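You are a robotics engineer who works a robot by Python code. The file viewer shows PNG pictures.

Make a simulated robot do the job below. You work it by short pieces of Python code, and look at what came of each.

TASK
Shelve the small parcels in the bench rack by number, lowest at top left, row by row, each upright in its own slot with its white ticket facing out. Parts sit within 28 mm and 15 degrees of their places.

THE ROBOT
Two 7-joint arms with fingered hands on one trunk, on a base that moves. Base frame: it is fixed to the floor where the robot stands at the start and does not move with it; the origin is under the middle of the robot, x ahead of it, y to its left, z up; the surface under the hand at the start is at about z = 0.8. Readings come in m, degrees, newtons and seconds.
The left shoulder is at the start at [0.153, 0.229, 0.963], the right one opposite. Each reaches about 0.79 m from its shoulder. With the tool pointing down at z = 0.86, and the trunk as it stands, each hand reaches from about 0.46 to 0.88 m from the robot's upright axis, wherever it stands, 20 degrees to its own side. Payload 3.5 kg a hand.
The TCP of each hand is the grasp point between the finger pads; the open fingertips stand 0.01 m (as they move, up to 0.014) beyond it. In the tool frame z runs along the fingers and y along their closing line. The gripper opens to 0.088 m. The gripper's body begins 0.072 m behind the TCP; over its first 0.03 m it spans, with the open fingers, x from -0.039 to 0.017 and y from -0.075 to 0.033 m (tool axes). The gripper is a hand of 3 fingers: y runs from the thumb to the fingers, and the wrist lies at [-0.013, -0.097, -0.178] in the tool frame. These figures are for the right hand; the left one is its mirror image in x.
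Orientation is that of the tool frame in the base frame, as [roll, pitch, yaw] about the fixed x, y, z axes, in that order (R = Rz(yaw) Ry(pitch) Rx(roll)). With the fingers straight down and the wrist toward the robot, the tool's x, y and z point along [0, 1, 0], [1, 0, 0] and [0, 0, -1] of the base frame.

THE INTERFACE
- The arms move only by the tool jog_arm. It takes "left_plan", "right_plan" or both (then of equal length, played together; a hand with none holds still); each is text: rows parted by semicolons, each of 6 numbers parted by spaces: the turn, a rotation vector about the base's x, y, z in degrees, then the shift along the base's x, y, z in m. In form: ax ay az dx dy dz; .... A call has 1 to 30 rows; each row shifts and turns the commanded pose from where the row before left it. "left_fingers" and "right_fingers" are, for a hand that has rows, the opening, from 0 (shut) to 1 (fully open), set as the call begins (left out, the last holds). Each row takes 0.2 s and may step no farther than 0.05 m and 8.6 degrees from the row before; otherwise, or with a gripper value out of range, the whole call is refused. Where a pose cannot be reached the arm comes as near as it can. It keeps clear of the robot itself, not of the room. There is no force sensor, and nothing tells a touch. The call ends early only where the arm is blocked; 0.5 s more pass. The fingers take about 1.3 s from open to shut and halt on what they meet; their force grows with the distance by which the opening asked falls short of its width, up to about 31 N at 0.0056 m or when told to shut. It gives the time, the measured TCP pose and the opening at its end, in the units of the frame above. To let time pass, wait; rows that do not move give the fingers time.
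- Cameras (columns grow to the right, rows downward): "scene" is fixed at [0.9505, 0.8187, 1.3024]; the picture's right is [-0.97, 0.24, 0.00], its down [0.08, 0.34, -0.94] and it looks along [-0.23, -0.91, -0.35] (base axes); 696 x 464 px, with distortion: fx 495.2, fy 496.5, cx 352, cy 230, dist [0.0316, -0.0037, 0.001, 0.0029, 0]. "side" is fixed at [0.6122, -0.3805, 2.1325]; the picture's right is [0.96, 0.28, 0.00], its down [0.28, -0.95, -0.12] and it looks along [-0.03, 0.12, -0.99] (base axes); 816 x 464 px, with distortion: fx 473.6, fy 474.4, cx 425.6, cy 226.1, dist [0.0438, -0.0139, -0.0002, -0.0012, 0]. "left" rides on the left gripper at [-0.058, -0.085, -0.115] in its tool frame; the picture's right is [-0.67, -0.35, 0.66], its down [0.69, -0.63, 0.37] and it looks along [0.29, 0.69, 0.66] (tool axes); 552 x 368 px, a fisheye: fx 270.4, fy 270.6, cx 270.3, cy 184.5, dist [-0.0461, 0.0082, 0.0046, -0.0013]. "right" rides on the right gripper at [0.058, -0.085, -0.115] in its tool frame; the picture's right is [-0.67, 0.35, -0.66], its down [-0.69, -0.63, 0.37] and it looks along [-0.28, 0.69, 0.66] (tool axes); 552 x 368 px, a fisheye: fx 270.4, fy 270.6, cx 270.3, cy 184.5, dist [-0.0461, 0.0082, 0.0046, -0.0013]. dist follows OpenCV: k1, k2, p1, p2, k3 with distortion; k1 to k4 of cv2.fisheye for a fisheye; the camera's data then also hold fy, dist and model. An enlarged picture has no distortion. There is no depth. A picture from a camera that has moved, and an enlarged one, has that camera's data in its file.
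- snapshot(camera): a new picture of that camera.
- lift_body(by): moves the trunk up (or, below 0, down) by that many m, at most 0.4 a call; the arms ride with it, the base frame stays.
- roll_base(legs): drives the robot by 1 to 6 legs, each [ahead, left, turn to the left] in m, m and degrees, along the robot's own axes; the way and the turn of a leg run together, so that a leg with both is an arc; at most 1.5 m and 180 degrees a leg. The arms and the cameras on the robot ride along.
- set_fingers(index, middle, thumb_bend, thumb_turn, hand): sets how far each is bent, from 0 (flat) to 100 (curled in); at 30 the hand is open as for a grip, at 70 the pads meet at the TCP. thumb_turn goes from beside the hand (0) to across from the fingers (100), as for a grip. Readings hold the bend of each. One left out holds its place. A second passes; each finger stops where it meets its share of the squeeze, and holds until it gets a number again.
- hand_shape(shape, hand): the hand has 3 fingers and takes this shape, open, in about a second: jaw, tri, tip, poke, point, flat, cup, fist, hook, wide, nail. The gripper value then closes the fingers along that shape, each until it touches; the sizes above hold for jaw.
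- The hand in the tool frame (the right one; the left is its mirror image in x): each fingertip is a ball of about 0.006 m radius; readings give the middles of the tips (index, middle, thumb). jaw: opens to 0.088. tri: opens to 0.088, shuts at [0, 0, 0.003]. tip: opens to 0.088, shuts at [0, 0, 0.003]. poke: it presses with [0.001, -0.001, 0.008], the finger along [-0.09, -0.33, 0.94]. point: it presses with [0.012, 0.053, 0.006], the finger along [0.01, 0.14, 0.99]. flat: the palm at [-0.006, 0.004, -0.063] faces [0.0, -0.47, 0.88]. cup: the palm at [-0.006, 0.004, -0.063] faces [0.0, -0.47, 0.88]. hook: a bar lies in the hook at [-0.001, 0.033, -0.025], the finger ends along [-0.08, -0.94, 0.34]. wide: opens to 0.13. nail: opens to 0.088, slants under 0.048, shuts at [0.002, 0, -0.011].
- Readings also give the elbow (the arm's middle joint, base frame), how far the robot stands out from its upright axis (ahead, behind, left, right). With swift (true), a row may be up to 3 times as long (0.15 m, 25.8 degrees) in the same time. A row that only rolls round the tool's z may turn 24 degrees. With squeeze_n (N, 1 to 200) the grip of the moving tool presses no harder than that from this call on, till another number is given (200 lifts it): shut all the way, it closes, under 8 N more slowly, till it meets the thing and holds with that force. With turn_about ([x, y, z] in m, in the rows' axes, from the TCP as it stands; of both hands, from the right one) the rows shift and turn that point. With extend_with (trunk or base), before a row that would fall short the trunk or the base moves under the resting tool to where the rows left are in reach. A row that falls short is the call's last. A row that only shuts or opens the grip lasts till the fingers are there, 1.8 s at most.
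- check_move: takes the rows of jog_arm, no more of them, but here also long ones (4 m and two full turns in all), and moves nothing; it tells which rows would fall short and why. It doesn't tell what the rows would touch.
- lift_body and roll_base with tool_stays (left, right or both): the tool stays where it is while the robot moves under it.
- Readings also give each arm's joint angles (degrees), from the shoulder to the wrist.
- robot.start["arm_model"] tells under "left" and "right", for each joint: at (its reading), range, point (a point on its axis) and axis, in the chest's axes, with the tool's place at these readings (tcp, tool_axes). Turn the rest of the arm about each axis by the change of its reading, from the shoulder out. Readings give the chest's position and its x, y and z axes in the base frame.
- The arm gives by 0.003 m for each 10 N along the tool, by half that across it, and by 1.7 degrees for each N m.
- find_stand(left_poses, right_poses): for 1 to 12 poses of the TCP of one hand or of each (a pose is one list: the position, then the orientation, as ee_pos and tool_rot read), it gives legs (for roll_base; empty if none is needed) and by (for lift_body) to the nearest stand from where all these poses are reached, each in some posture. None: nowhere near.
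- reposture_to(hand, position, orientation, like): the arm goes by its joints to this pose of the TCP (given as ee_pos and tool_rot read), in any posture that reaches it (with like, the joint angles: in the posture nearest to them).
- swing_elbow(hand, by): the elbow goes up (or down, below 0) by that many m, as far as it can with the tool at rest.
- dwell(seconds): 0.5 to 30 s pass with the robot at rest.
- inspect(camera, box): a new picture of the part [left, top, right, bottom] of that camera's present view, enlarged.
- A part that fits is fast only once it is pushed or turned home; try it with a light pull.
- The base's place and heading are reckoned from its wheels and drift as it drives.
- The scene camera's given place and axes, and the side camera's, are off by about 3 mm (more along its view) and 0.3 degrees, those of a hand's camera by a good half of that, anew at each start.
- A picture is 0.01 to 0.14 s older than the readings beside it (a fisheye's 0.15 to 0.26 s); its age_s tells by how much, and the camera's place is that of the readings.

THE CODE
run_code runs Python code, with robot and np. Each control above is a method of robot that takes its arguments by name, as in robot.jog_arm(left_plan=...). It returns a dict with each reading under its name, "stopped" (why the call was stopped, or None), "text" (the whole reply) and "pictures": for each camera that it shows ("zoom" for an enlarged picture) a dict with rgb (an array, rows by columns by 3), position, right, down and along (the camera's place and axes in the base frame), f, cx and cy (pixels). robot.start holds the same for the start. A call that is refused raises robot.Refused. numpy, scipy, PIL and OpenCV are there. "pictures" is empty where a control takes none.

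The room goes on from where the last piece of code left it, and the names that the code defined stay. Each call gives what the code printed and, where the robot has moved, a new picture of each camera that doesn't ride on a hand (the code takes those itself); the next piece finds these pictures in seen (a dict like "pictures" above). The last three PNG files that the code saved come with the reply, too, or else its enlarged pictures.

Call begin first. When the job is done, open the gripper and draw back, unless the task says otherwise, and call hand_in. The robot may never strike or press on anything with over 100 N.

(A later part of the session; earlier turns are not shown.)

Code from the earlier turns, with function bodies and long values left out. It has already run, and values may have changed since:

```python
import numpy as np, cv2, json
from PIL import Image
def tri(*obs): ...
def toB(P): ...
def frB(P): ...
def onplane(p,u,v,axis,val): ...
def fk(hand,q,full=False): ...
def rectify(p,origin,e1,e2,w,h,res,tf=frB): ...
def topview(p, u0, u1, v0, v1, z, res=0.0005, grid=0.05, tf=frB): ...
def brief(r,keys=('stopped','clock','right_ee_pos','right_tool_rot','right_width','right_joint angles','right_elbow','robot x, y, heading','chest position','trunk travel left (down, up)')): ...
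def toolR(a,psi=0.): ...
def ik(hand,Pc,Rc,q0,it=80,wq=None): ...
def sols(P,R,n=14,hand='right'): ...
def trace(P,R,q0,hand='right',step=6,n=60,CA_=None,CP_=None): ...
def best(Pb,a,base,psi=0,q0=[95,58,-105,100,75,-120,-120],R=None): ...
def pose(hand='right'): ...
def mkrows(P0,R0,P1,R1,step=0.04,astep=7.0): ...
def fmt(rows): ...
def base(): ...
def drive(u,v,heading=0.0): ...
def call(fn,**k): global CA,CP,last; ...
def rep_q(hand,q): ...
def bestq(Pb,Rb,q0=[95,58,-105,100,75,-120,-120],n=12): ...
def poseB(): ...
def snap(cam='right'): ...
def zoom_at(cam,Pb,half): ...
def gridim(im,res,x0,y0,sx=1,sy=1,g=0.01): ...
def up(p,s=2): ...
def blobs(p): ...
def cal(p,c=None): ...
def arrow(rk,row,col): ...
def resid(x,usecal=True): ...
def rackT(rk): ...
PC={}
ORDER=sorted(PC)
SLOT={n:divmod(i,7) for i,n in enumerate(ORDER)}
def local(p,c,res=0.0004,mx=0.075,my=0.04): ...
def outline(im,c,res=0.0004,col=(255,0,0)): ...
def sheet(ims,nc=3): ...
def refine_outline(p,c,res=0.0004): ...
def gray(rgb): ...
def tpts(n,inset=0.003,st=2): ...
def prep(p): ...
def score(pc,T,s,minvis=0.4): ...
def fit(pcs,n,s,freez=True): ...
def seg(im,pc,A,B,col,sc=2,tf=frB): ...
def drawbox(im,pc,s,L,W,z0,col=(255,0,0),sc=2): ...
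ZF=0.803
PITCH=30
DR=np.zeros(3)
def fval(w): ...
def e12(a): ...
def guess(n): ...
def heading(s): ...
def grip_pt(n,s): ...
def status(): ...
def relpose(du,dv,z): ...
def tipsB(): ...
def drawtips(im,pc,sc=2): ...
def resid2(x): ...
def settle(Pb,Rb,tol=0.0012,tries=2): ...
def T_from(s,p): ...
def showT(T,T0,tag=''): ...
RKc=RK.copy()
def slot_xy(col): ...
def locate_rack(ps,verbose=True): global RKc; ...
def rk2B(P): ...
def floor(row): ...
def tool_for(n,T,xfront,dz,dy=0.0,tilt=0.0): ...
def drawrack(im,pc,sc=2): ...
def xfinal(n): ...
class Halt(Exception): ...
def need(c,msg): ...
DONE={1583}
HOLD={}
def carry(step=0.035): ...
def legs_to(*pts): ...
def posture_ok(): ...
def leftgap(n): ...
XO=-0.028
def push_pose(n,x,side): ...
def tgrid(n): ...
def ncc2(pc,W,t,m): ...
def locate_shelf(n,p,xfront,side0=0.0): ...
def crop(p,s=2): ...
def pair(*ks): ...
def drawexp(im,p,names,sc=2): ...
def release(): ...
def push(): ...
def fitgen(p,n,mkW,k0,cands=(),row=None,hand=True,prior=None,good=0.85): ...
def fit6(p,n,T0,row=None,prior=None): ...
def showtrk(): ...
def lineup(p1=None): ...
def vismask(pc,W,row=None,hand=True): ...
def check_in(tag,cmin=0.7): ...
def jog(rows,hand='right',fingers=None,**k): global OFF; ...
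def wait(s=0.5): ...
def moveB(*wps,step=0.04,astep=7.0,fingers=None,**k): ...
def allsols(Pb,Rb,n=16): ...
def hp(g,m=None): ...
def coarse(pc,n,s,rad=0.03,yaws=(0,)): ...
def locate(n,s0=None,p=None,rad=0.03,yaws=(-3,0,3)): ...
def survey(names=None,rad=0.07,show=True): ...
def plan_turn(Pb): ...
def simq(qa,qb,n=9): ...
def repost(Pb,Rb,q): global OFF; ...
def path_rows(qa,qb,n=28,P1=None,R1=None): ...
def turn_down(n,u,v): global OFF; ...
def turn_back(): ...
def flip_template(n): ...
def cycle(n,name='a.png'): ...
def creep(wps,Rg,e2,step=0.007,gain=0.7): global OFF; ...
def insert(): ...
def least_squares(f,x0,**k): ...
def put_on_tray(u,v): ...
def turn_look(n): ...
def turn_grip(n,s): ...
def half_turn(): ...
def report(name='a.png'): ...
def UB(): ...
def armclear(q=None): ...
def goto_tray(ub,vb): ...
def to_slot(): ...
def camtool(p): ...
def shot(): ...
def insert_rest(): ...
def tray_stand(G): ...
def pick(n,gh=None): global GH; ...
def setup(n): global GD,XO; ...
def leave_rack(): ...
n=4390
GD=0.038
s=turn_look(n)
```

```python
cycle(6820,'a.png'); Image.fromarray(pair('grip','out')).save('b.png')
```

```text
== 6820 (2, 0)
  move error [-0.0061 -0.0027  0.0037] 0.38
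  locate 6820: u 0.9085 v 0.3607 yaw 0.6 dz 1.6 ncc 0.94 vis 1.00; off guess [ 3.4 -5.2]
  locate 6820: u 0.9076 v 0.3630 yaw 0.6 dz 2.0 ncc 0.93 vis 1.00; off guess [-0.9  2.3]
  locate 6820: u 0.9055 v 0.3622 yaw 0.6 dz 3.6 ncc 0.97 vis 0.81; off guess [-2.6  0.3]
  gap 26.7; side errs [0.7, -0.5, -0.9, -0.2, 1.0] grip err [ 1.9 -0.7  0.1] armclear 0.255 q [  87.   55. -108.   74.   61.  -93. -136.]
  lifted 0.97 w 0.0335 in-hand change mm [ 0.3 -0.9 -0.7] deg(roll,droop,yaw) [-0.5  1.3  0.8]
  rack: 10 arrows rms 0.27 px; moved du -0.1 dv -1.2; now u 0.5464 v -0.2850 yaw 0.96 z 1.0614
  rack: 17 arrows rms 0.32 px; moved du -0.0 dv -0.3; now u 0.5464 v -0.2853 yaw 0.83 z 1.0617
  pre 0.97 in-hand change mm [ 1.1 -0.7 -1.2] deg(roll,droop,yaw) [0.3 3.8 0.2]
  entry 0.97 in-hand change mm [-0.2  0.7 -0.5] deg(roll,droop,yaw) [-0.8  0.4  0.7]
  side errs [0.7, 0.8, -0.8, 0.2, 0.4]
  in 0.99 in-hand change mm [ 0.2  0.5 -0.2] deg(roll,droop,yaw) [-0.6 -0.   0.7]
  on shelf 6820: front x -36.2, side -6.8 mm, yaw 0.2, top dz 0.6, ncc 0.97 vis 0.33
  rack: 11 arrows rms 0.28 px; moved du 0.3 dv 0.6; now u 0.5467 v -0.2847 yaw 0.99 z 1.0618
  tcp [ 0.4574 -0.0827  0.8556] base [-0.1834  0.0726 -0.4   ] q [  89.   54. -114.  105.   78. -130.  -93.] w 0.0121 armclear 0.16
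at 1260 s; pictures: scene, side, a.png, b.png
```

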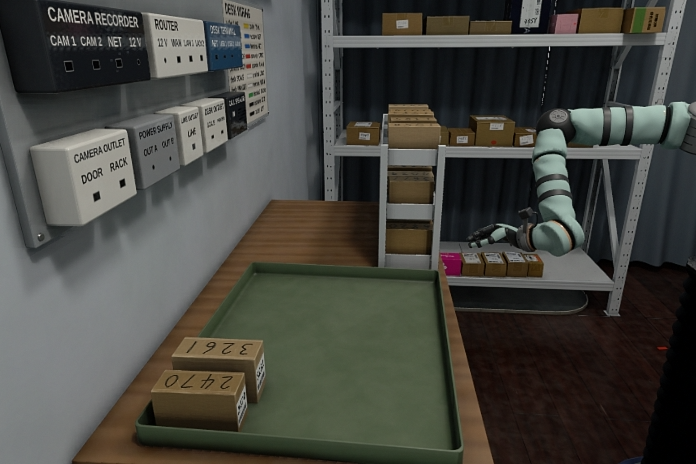

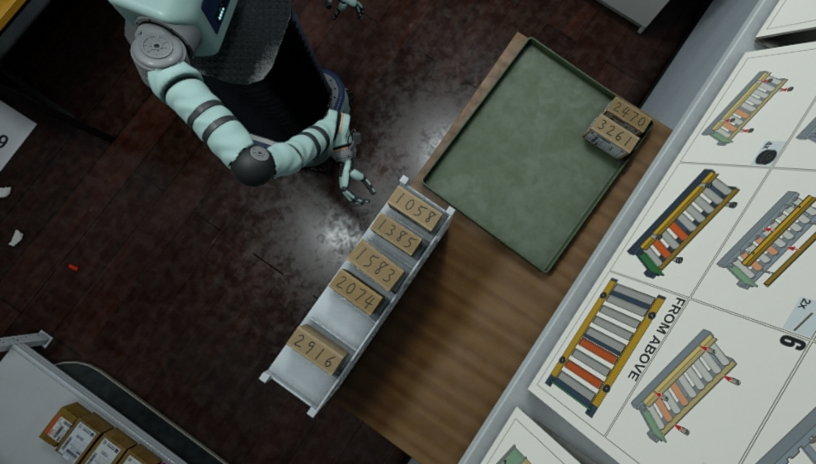

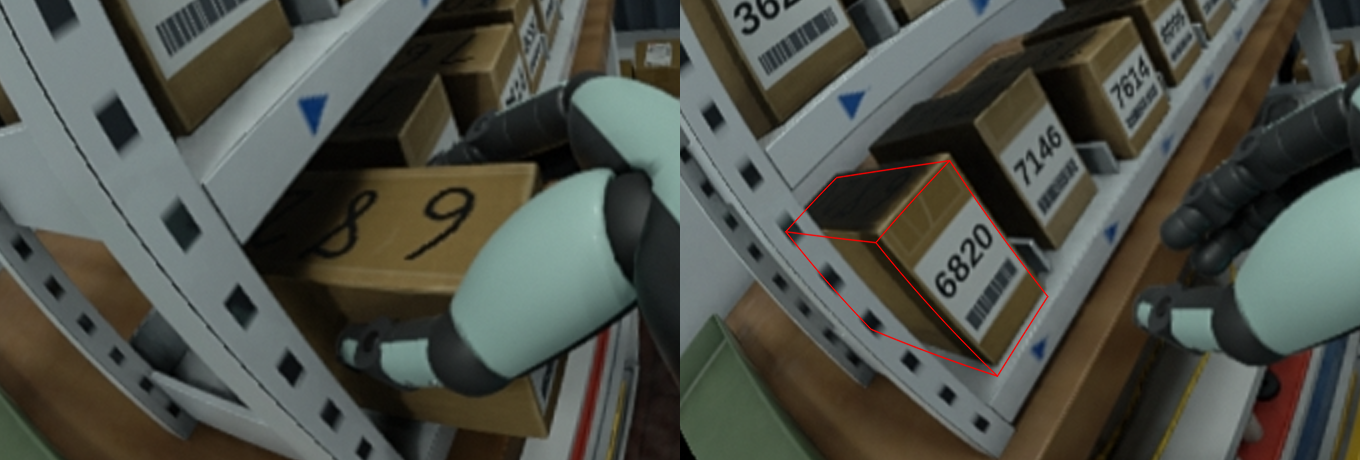

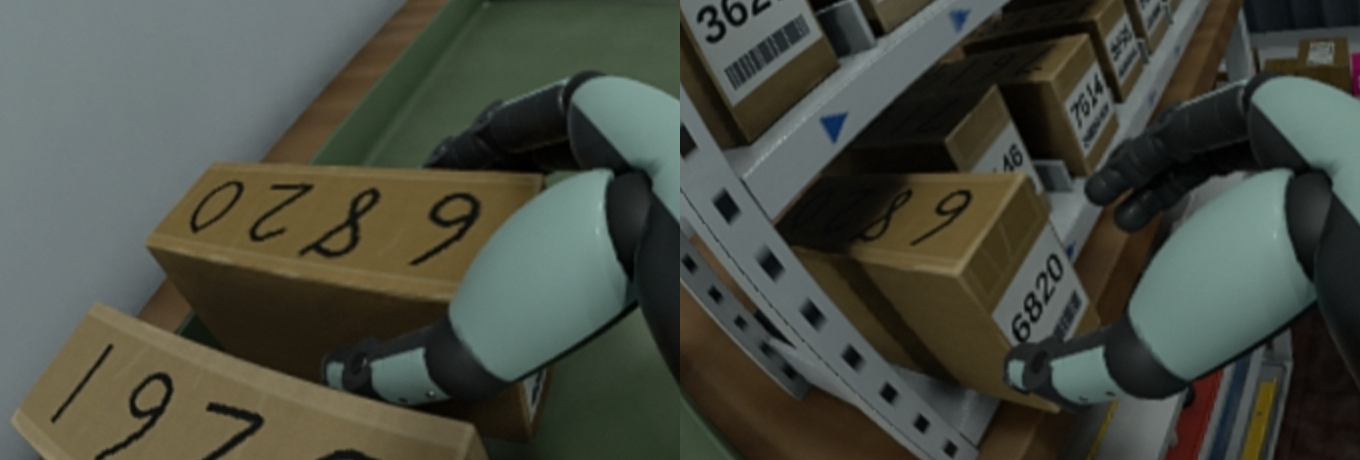

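```python
def to_slot():
    n=HOLD['n']; T=HOLD['T']; L=PC[n]['L']; row,col=SLOT[n]
    dy=HOLD['dy']={0:-0.005,6:0.004}.get(col,0.0)
    Pi,Ri=tool_for(n,T,-L-0.022,0.008,dy); b=base()
    legs_to((UB(),b[1]),(UB(),Pi[1]+0.14))
    moveB((relpose(0.585,0.0 if col==6 else -0.07,Pi[2]+0.005),toolR(PITCH-4)),step=0.03); wait(); posture_ok()
    lineup()
cycle(3261,'a.png'); Image.fromarray(pair('grip','out')).save('b.png')
```

```text
== 3261 (0, 6)
  locate 3261: u 0.9079 v 0.4403 yaw 0.5 dz 2.8 ncc 0.94 vis 1.00; off guess [1.  4.5]
  locate 3261: u 0.9079 v 0.4413 yaw 0.6 dz 3.7 ncc 0.93 vis 1.00; off guess [-0.  1.]
  locate 3261: u 0.9081 v 0.4403 yaw 0.6 dz 3.4 ncc 0.97 vis 0.82; off guess [ 0.2 -0.5]
  gap 20.4; side errs [1.0, -1.2, -1.4, -2.2, 1.6] grip err [ 0.3 -0.5 -0.9] armclear 0.312 q [  86.   52. -104.   77.   63. -101. -132.]
  lifted 0.97 w 0.0398 in-hand change mm [ 0.1 -0.  -1.1] deg(roll,droop,yaw) [0.3 1.7 0.2]
  rack: 4 arrows rms 0.19 px; moved du 0.0 dv -1.1; now u 0.5467 v -0.2857 yaw 1.02 z 1.0603
  rack: 6 arrows rms 1.29 px; moved du -0.3 dv 0.8; now u 0.5463 v -0.2850 yaw 0.91 z 1.0606
  pre 0.95 in-hand change mm [ 2.3  1.1 -4.2] deg(roll,droop,yaw) [-0.2  7.9  0.6]
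  entry 0.95 in-hand change mm [ 0.4 -0.9  0.6] deg(roll,droop,yaw) [ 1.5  0.2 -0.5]
  side errs [1.4, -0.5, -1.5, -0.6, -1.0]
  in 0.95 in-hand change mm [ 0.3 -0.3  0.1] deg(roll,droop,yaw) [ 0.3  0.6 -0.1]
  on shelf 3261: front x -45.3, side 3.2 mm, yaw -0.1, top dz 2.7, ncc 0.87 vis 1.00
  rack: 2 arrows rms 0.02 px; moved du -0.8 dv 1.4; now u 0.5455 v -0.2836 yaw 0.94 z 1.0615
  on shelf 3261: front x 4.1, side 1.1 mm, yaw -0.1, top dz 3.5, ncc 0.82 vis 1.00
  tcp [ 0.464  -0.5024  1.1195] base [-0.2028 -0.379   0.1   ] q [ 120.   67. -103.  108.  105. -136. -122.] w 0.013 armclear 0.152
at 1315 s; pictures: scene, side, a.png, b.png
```

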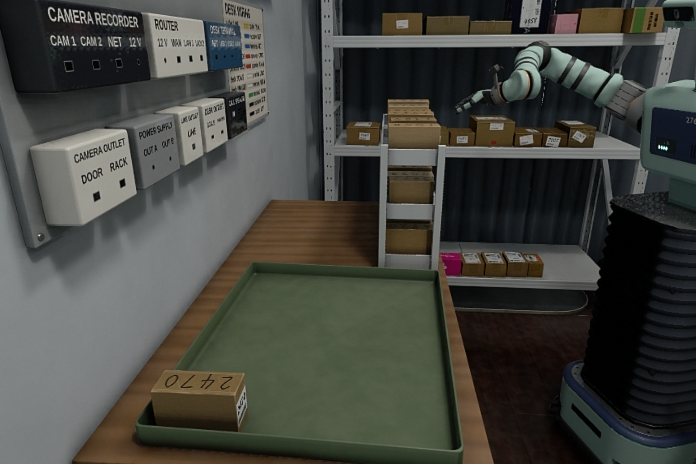

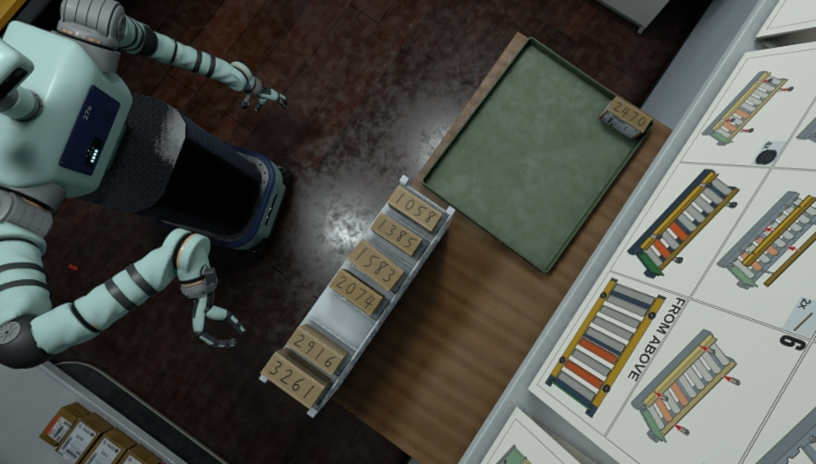

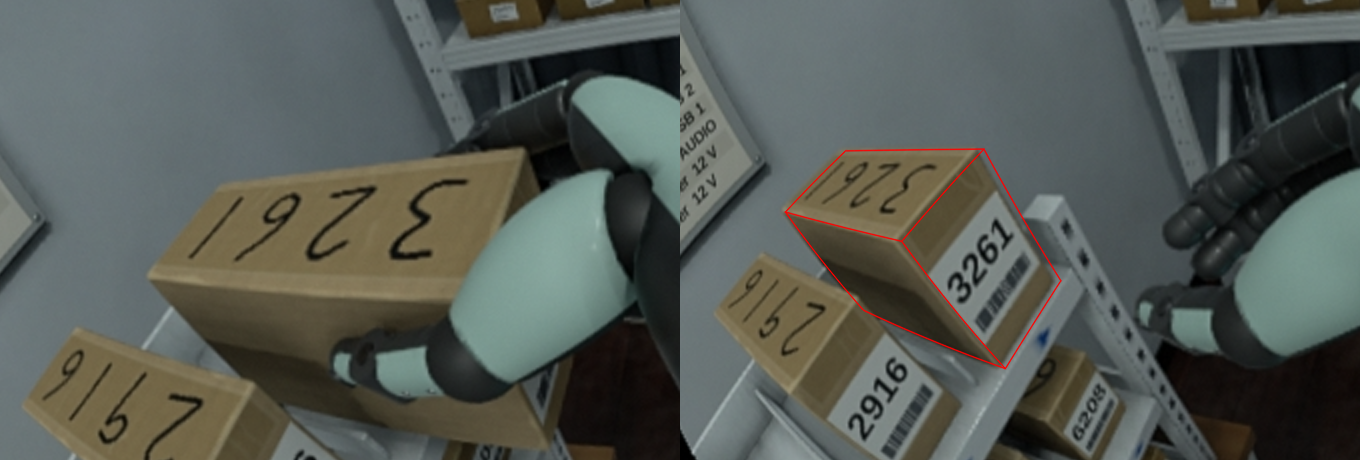

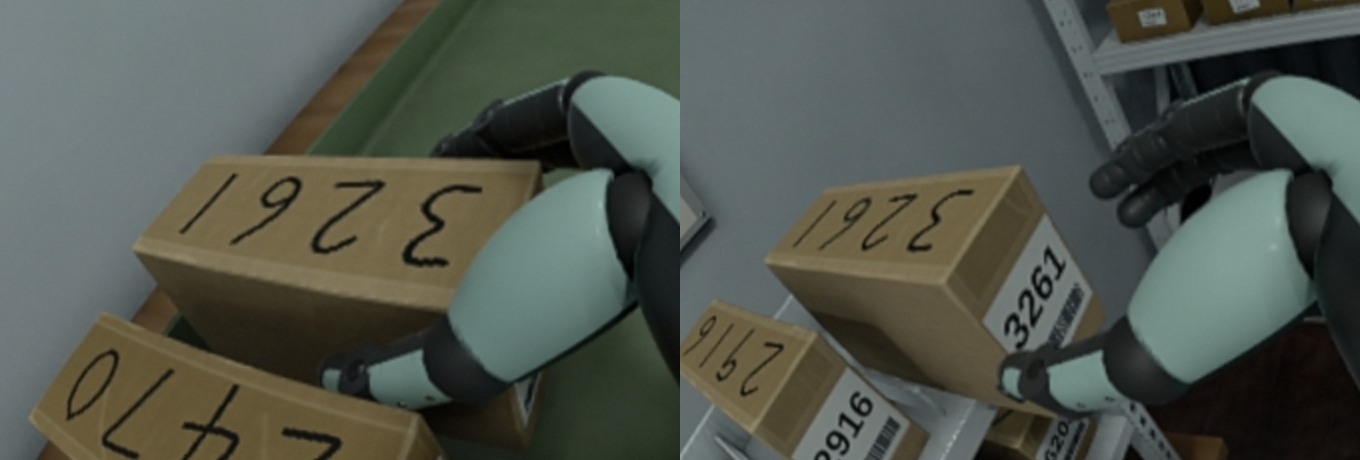

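```python
cycle(2470,'a.png'); print(len(DONE))
```

```text
== 2470 (0, 4)
  locate 2470: u 0.9072 v 0.5025 yaw 0.6 dz 3.1 ncc 0.94 vis 1.00; off guess [-5.3 -6.9]
  locate 2470: u 0.9056 v 0.5044 yaw 0.4 dz 2.8 ncc 0.94 vis 1.00; off guess [-1.6  1.9]
  locate 2470: u 0.9065 v 0.5035 yaw 0.6 dz 3.8 ncc 0.98 vis 0.81; off guess [0.2 0. ]
  gap 1000.0; side errs [-1.4, -0.9, 0.6, -0.9, -0.4] grip err [ 0.9 -0.5  0.8] armclear 0.388 q [  88.   51. -110.   75.   63.  -96. -131.]
  lifted 0.97 w 0.0352 in-hand change mm [ 1.2 -0.7 -1. ] deg(roll,droop,yaw) [ 1.3  2.5 -0.7]
  rack: 6 arrows rms 1.07 px; moved du -4.9 dv -9.4; now u 0.5406 v -0.2930 yaw 0.57 z 1.0612
  rack: 11 arrows rms 0.89 px; moved du -0.8 dv 0.4; now u 0.5398 v -0.2925 yaw 0.42 z 1.0614
  pre 0.97 in-hand change mm [ 2.7  0.2 -2.4] deg(roll,droop,yaw) [0.  5.9 0.1]
  entry 0.97 in-hand change mm [ 0.1  0.  -0.1] deg(roll,droop,yaw) [0.1 0.4 0. ]
  side errs [-0.7, 0.4, 1.3, 0.2, 0.4]
  in 0.97 in-hand change mm [ 0.3  0.1 -0.2] deg(roll,droop,yaw) [0.1 0.8 0. ]
  on shelf 2470: front x -36.2, side 1.8 mm, yaw -0.0, top dz 2.3, ncc 0.91 vis 1.00
  rack: 5 arrows rms 0.23 px; moved du -0.8 dv -1.5; now u 0.5390 v -0.2941 yaw 0.56 z 1.0610
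  on shelf 2470: front x 11.9, side 0.3 mm, yaw 1.5, top dz 2.0, ncc 0.83 vis 1.00
  tcp [ 0.4533 -0.3673  1.12  ] base [-0.1783 -0.2191  0.3   ] q [ 125.   73. -108.  118.  108. -139. -116.] w 0.0152 armclear 0.156
21
at 1371 s; pictures: scene, side, a.png
```

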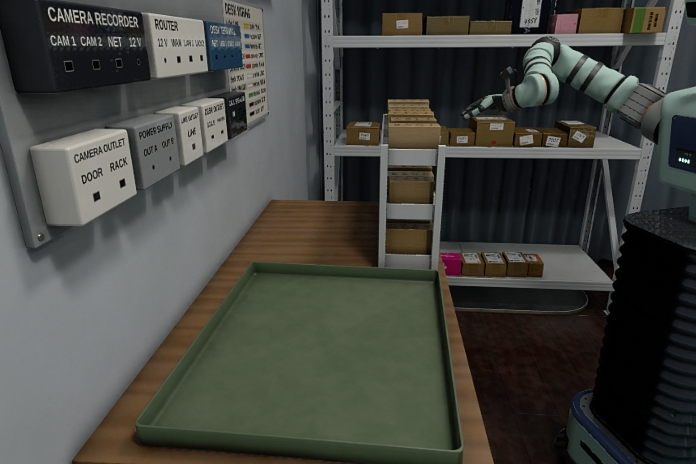

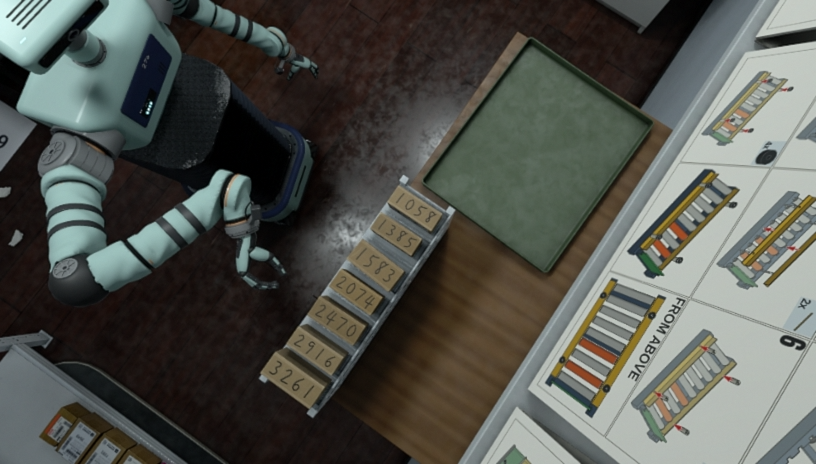

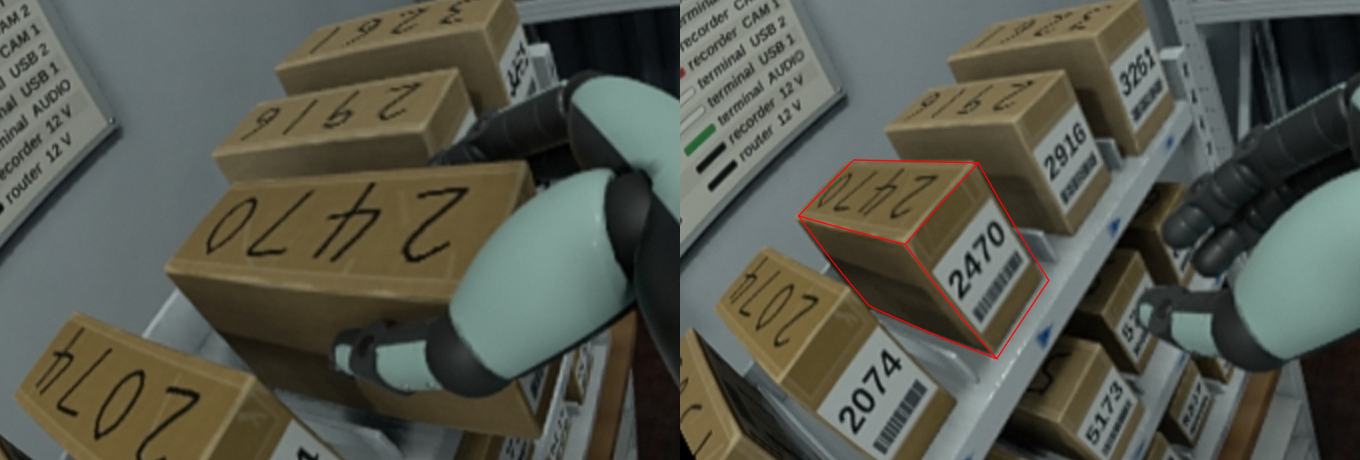

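```python
moveB((relpose(0.59,-0.1,1.05),toolR(25)),step=0.03,fingers=1.0)
FV=[]
for vb in (-0.12,0.09):
    legs_to((UB()-0.02,vb)); views=[]
    for z in ((1.05,0.96,0.87) if vb<0 else (0.87,0.96,1.05)):
        moveB((relpose(0.61,-0.12,z),toolR(22,8)),step=0.03); wait(); posture_ok(); views.append((z,shot()))
    locate_rack([v[1] for v in views]); FV.append((sorted(views,key=lambda x:-x[0]),RKc.copy()))
res=0.0005; strips=[]
for row in range(3):
    parts=[]
    for (views,rk),y0,y1 in ((FV[1],0.27,0.034),(FV[0],0.034,-0.27)):
        zf=rk[4]-row*rk[5]+0.0075
        im=rectify(cal(views[row][1]),(0.01,y0,zf+0.095),(0,-1,0),(0,0,-1),int(round((y0-y1)/res)),240,res,rackT(rk)).copy()
        im=np.clip(im.astype(float)*1.3,0,255).astype(np.uint8)
        for n in ORDER[row*7:row*7+7]:
            c=PC[n]; yc=slot_xy(SLOT[n][1])
            cv2.rectangle(im,(int((y0-yc-c['W']/2)/res),int((0.095-(c['z']-ZF))/res)),(int((y0-yc+c['W']/2)/res),int(0.095/res)),(255,0,0),1)
        parts.append(im)
    strips.append(np.hstack(parts))
Image.fromarray(np.vstack(strips)).save('a.png')
zt=robot.inspect(camera='side',box=[240,160,480,430])['pictures']['zoom']
Image.fromarray(np.rot90(topview(zt,0.48,0.72,-0.56,0.03,1.135,res=0.0005,grid=0))).save('b.png')
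Image.fromarray(up(FV[1][0][1][1])).save('c.png'); status()
```

```text
move error [0.0017 0.0038 0.0029] 0.23
  rack: 41 arrows rms 0.73 px; moved du 1.6 dv 0.3; now u 0.5405 v -0.2938 yaw 0.45 z 1.0620
  rack: 30 arrows rms 0.45 px; moved du 1.6 dv -0.6; now u 0.5421 v -0.2944 yaw 0.63 z 1.0618
  tcp [ 0.3934 -0.0232  1.0474] base [-0.2187  0.0953  0.2   ] q [ 118.   66. -114.  126.   94. -137.  -99.] w 0.0873 armclear 0.235
at 1385 s; pictures: scene, side, a.png, b.png, c.png
```

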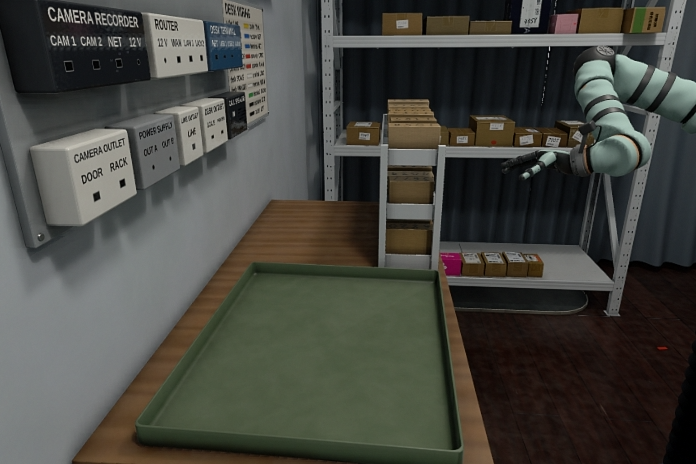

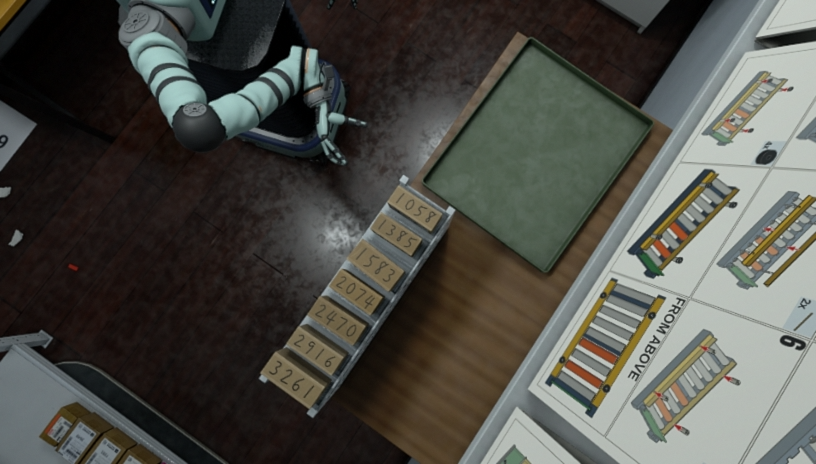

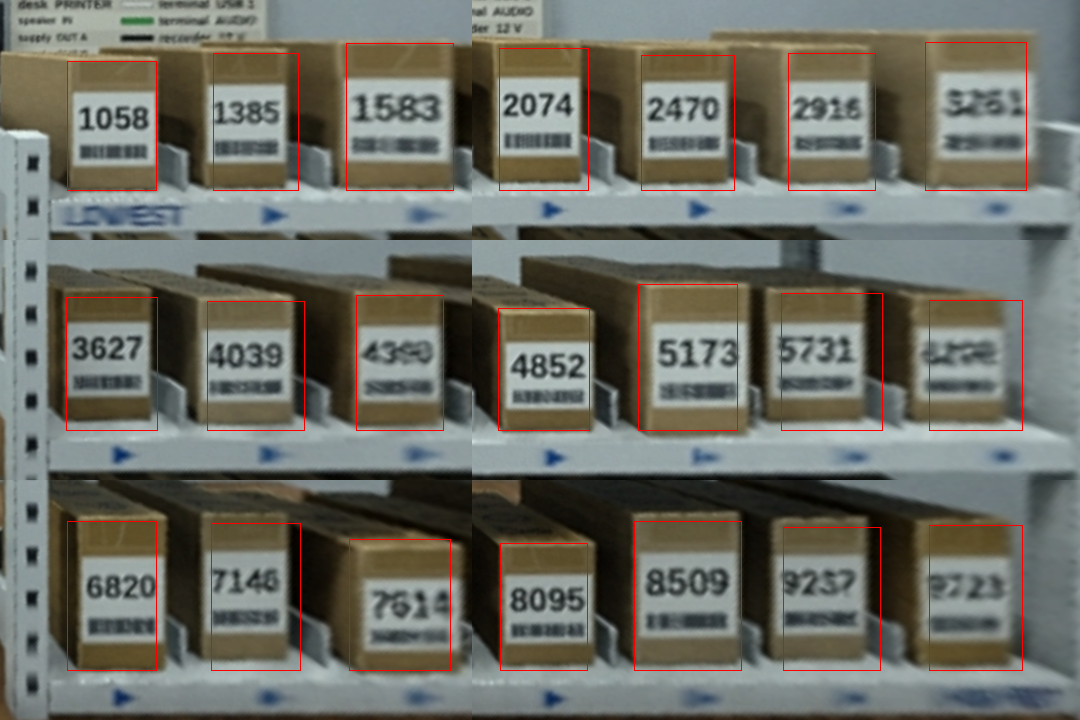

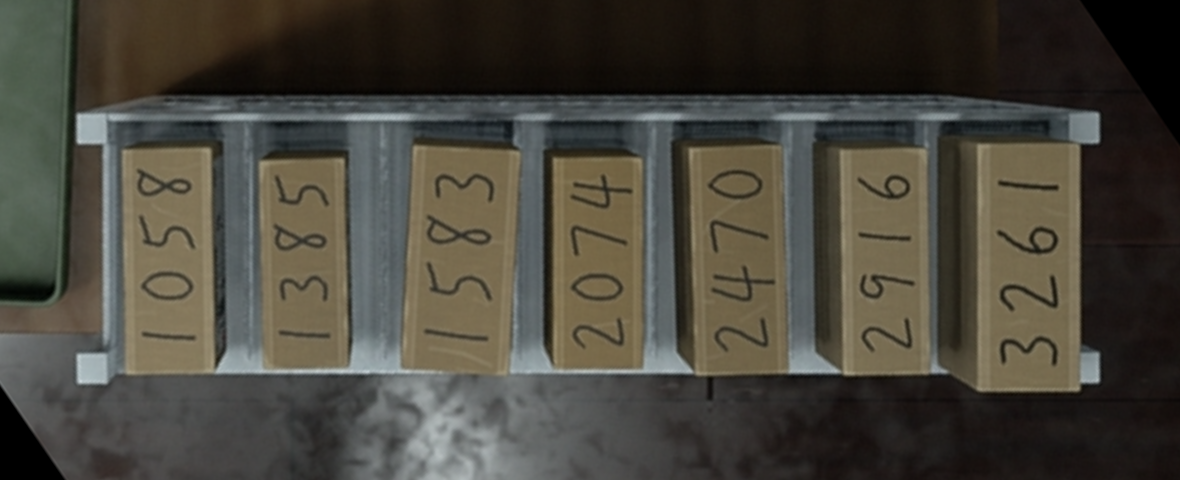

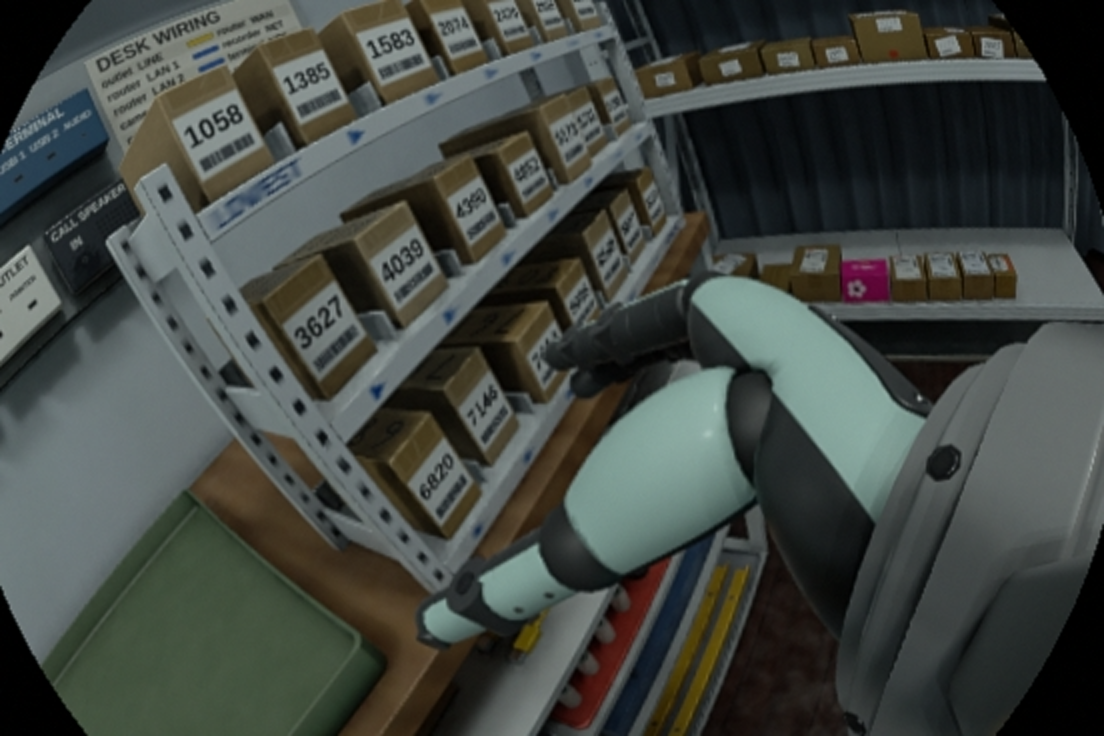

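Request:
hand_in()

```text
Handed in.
```

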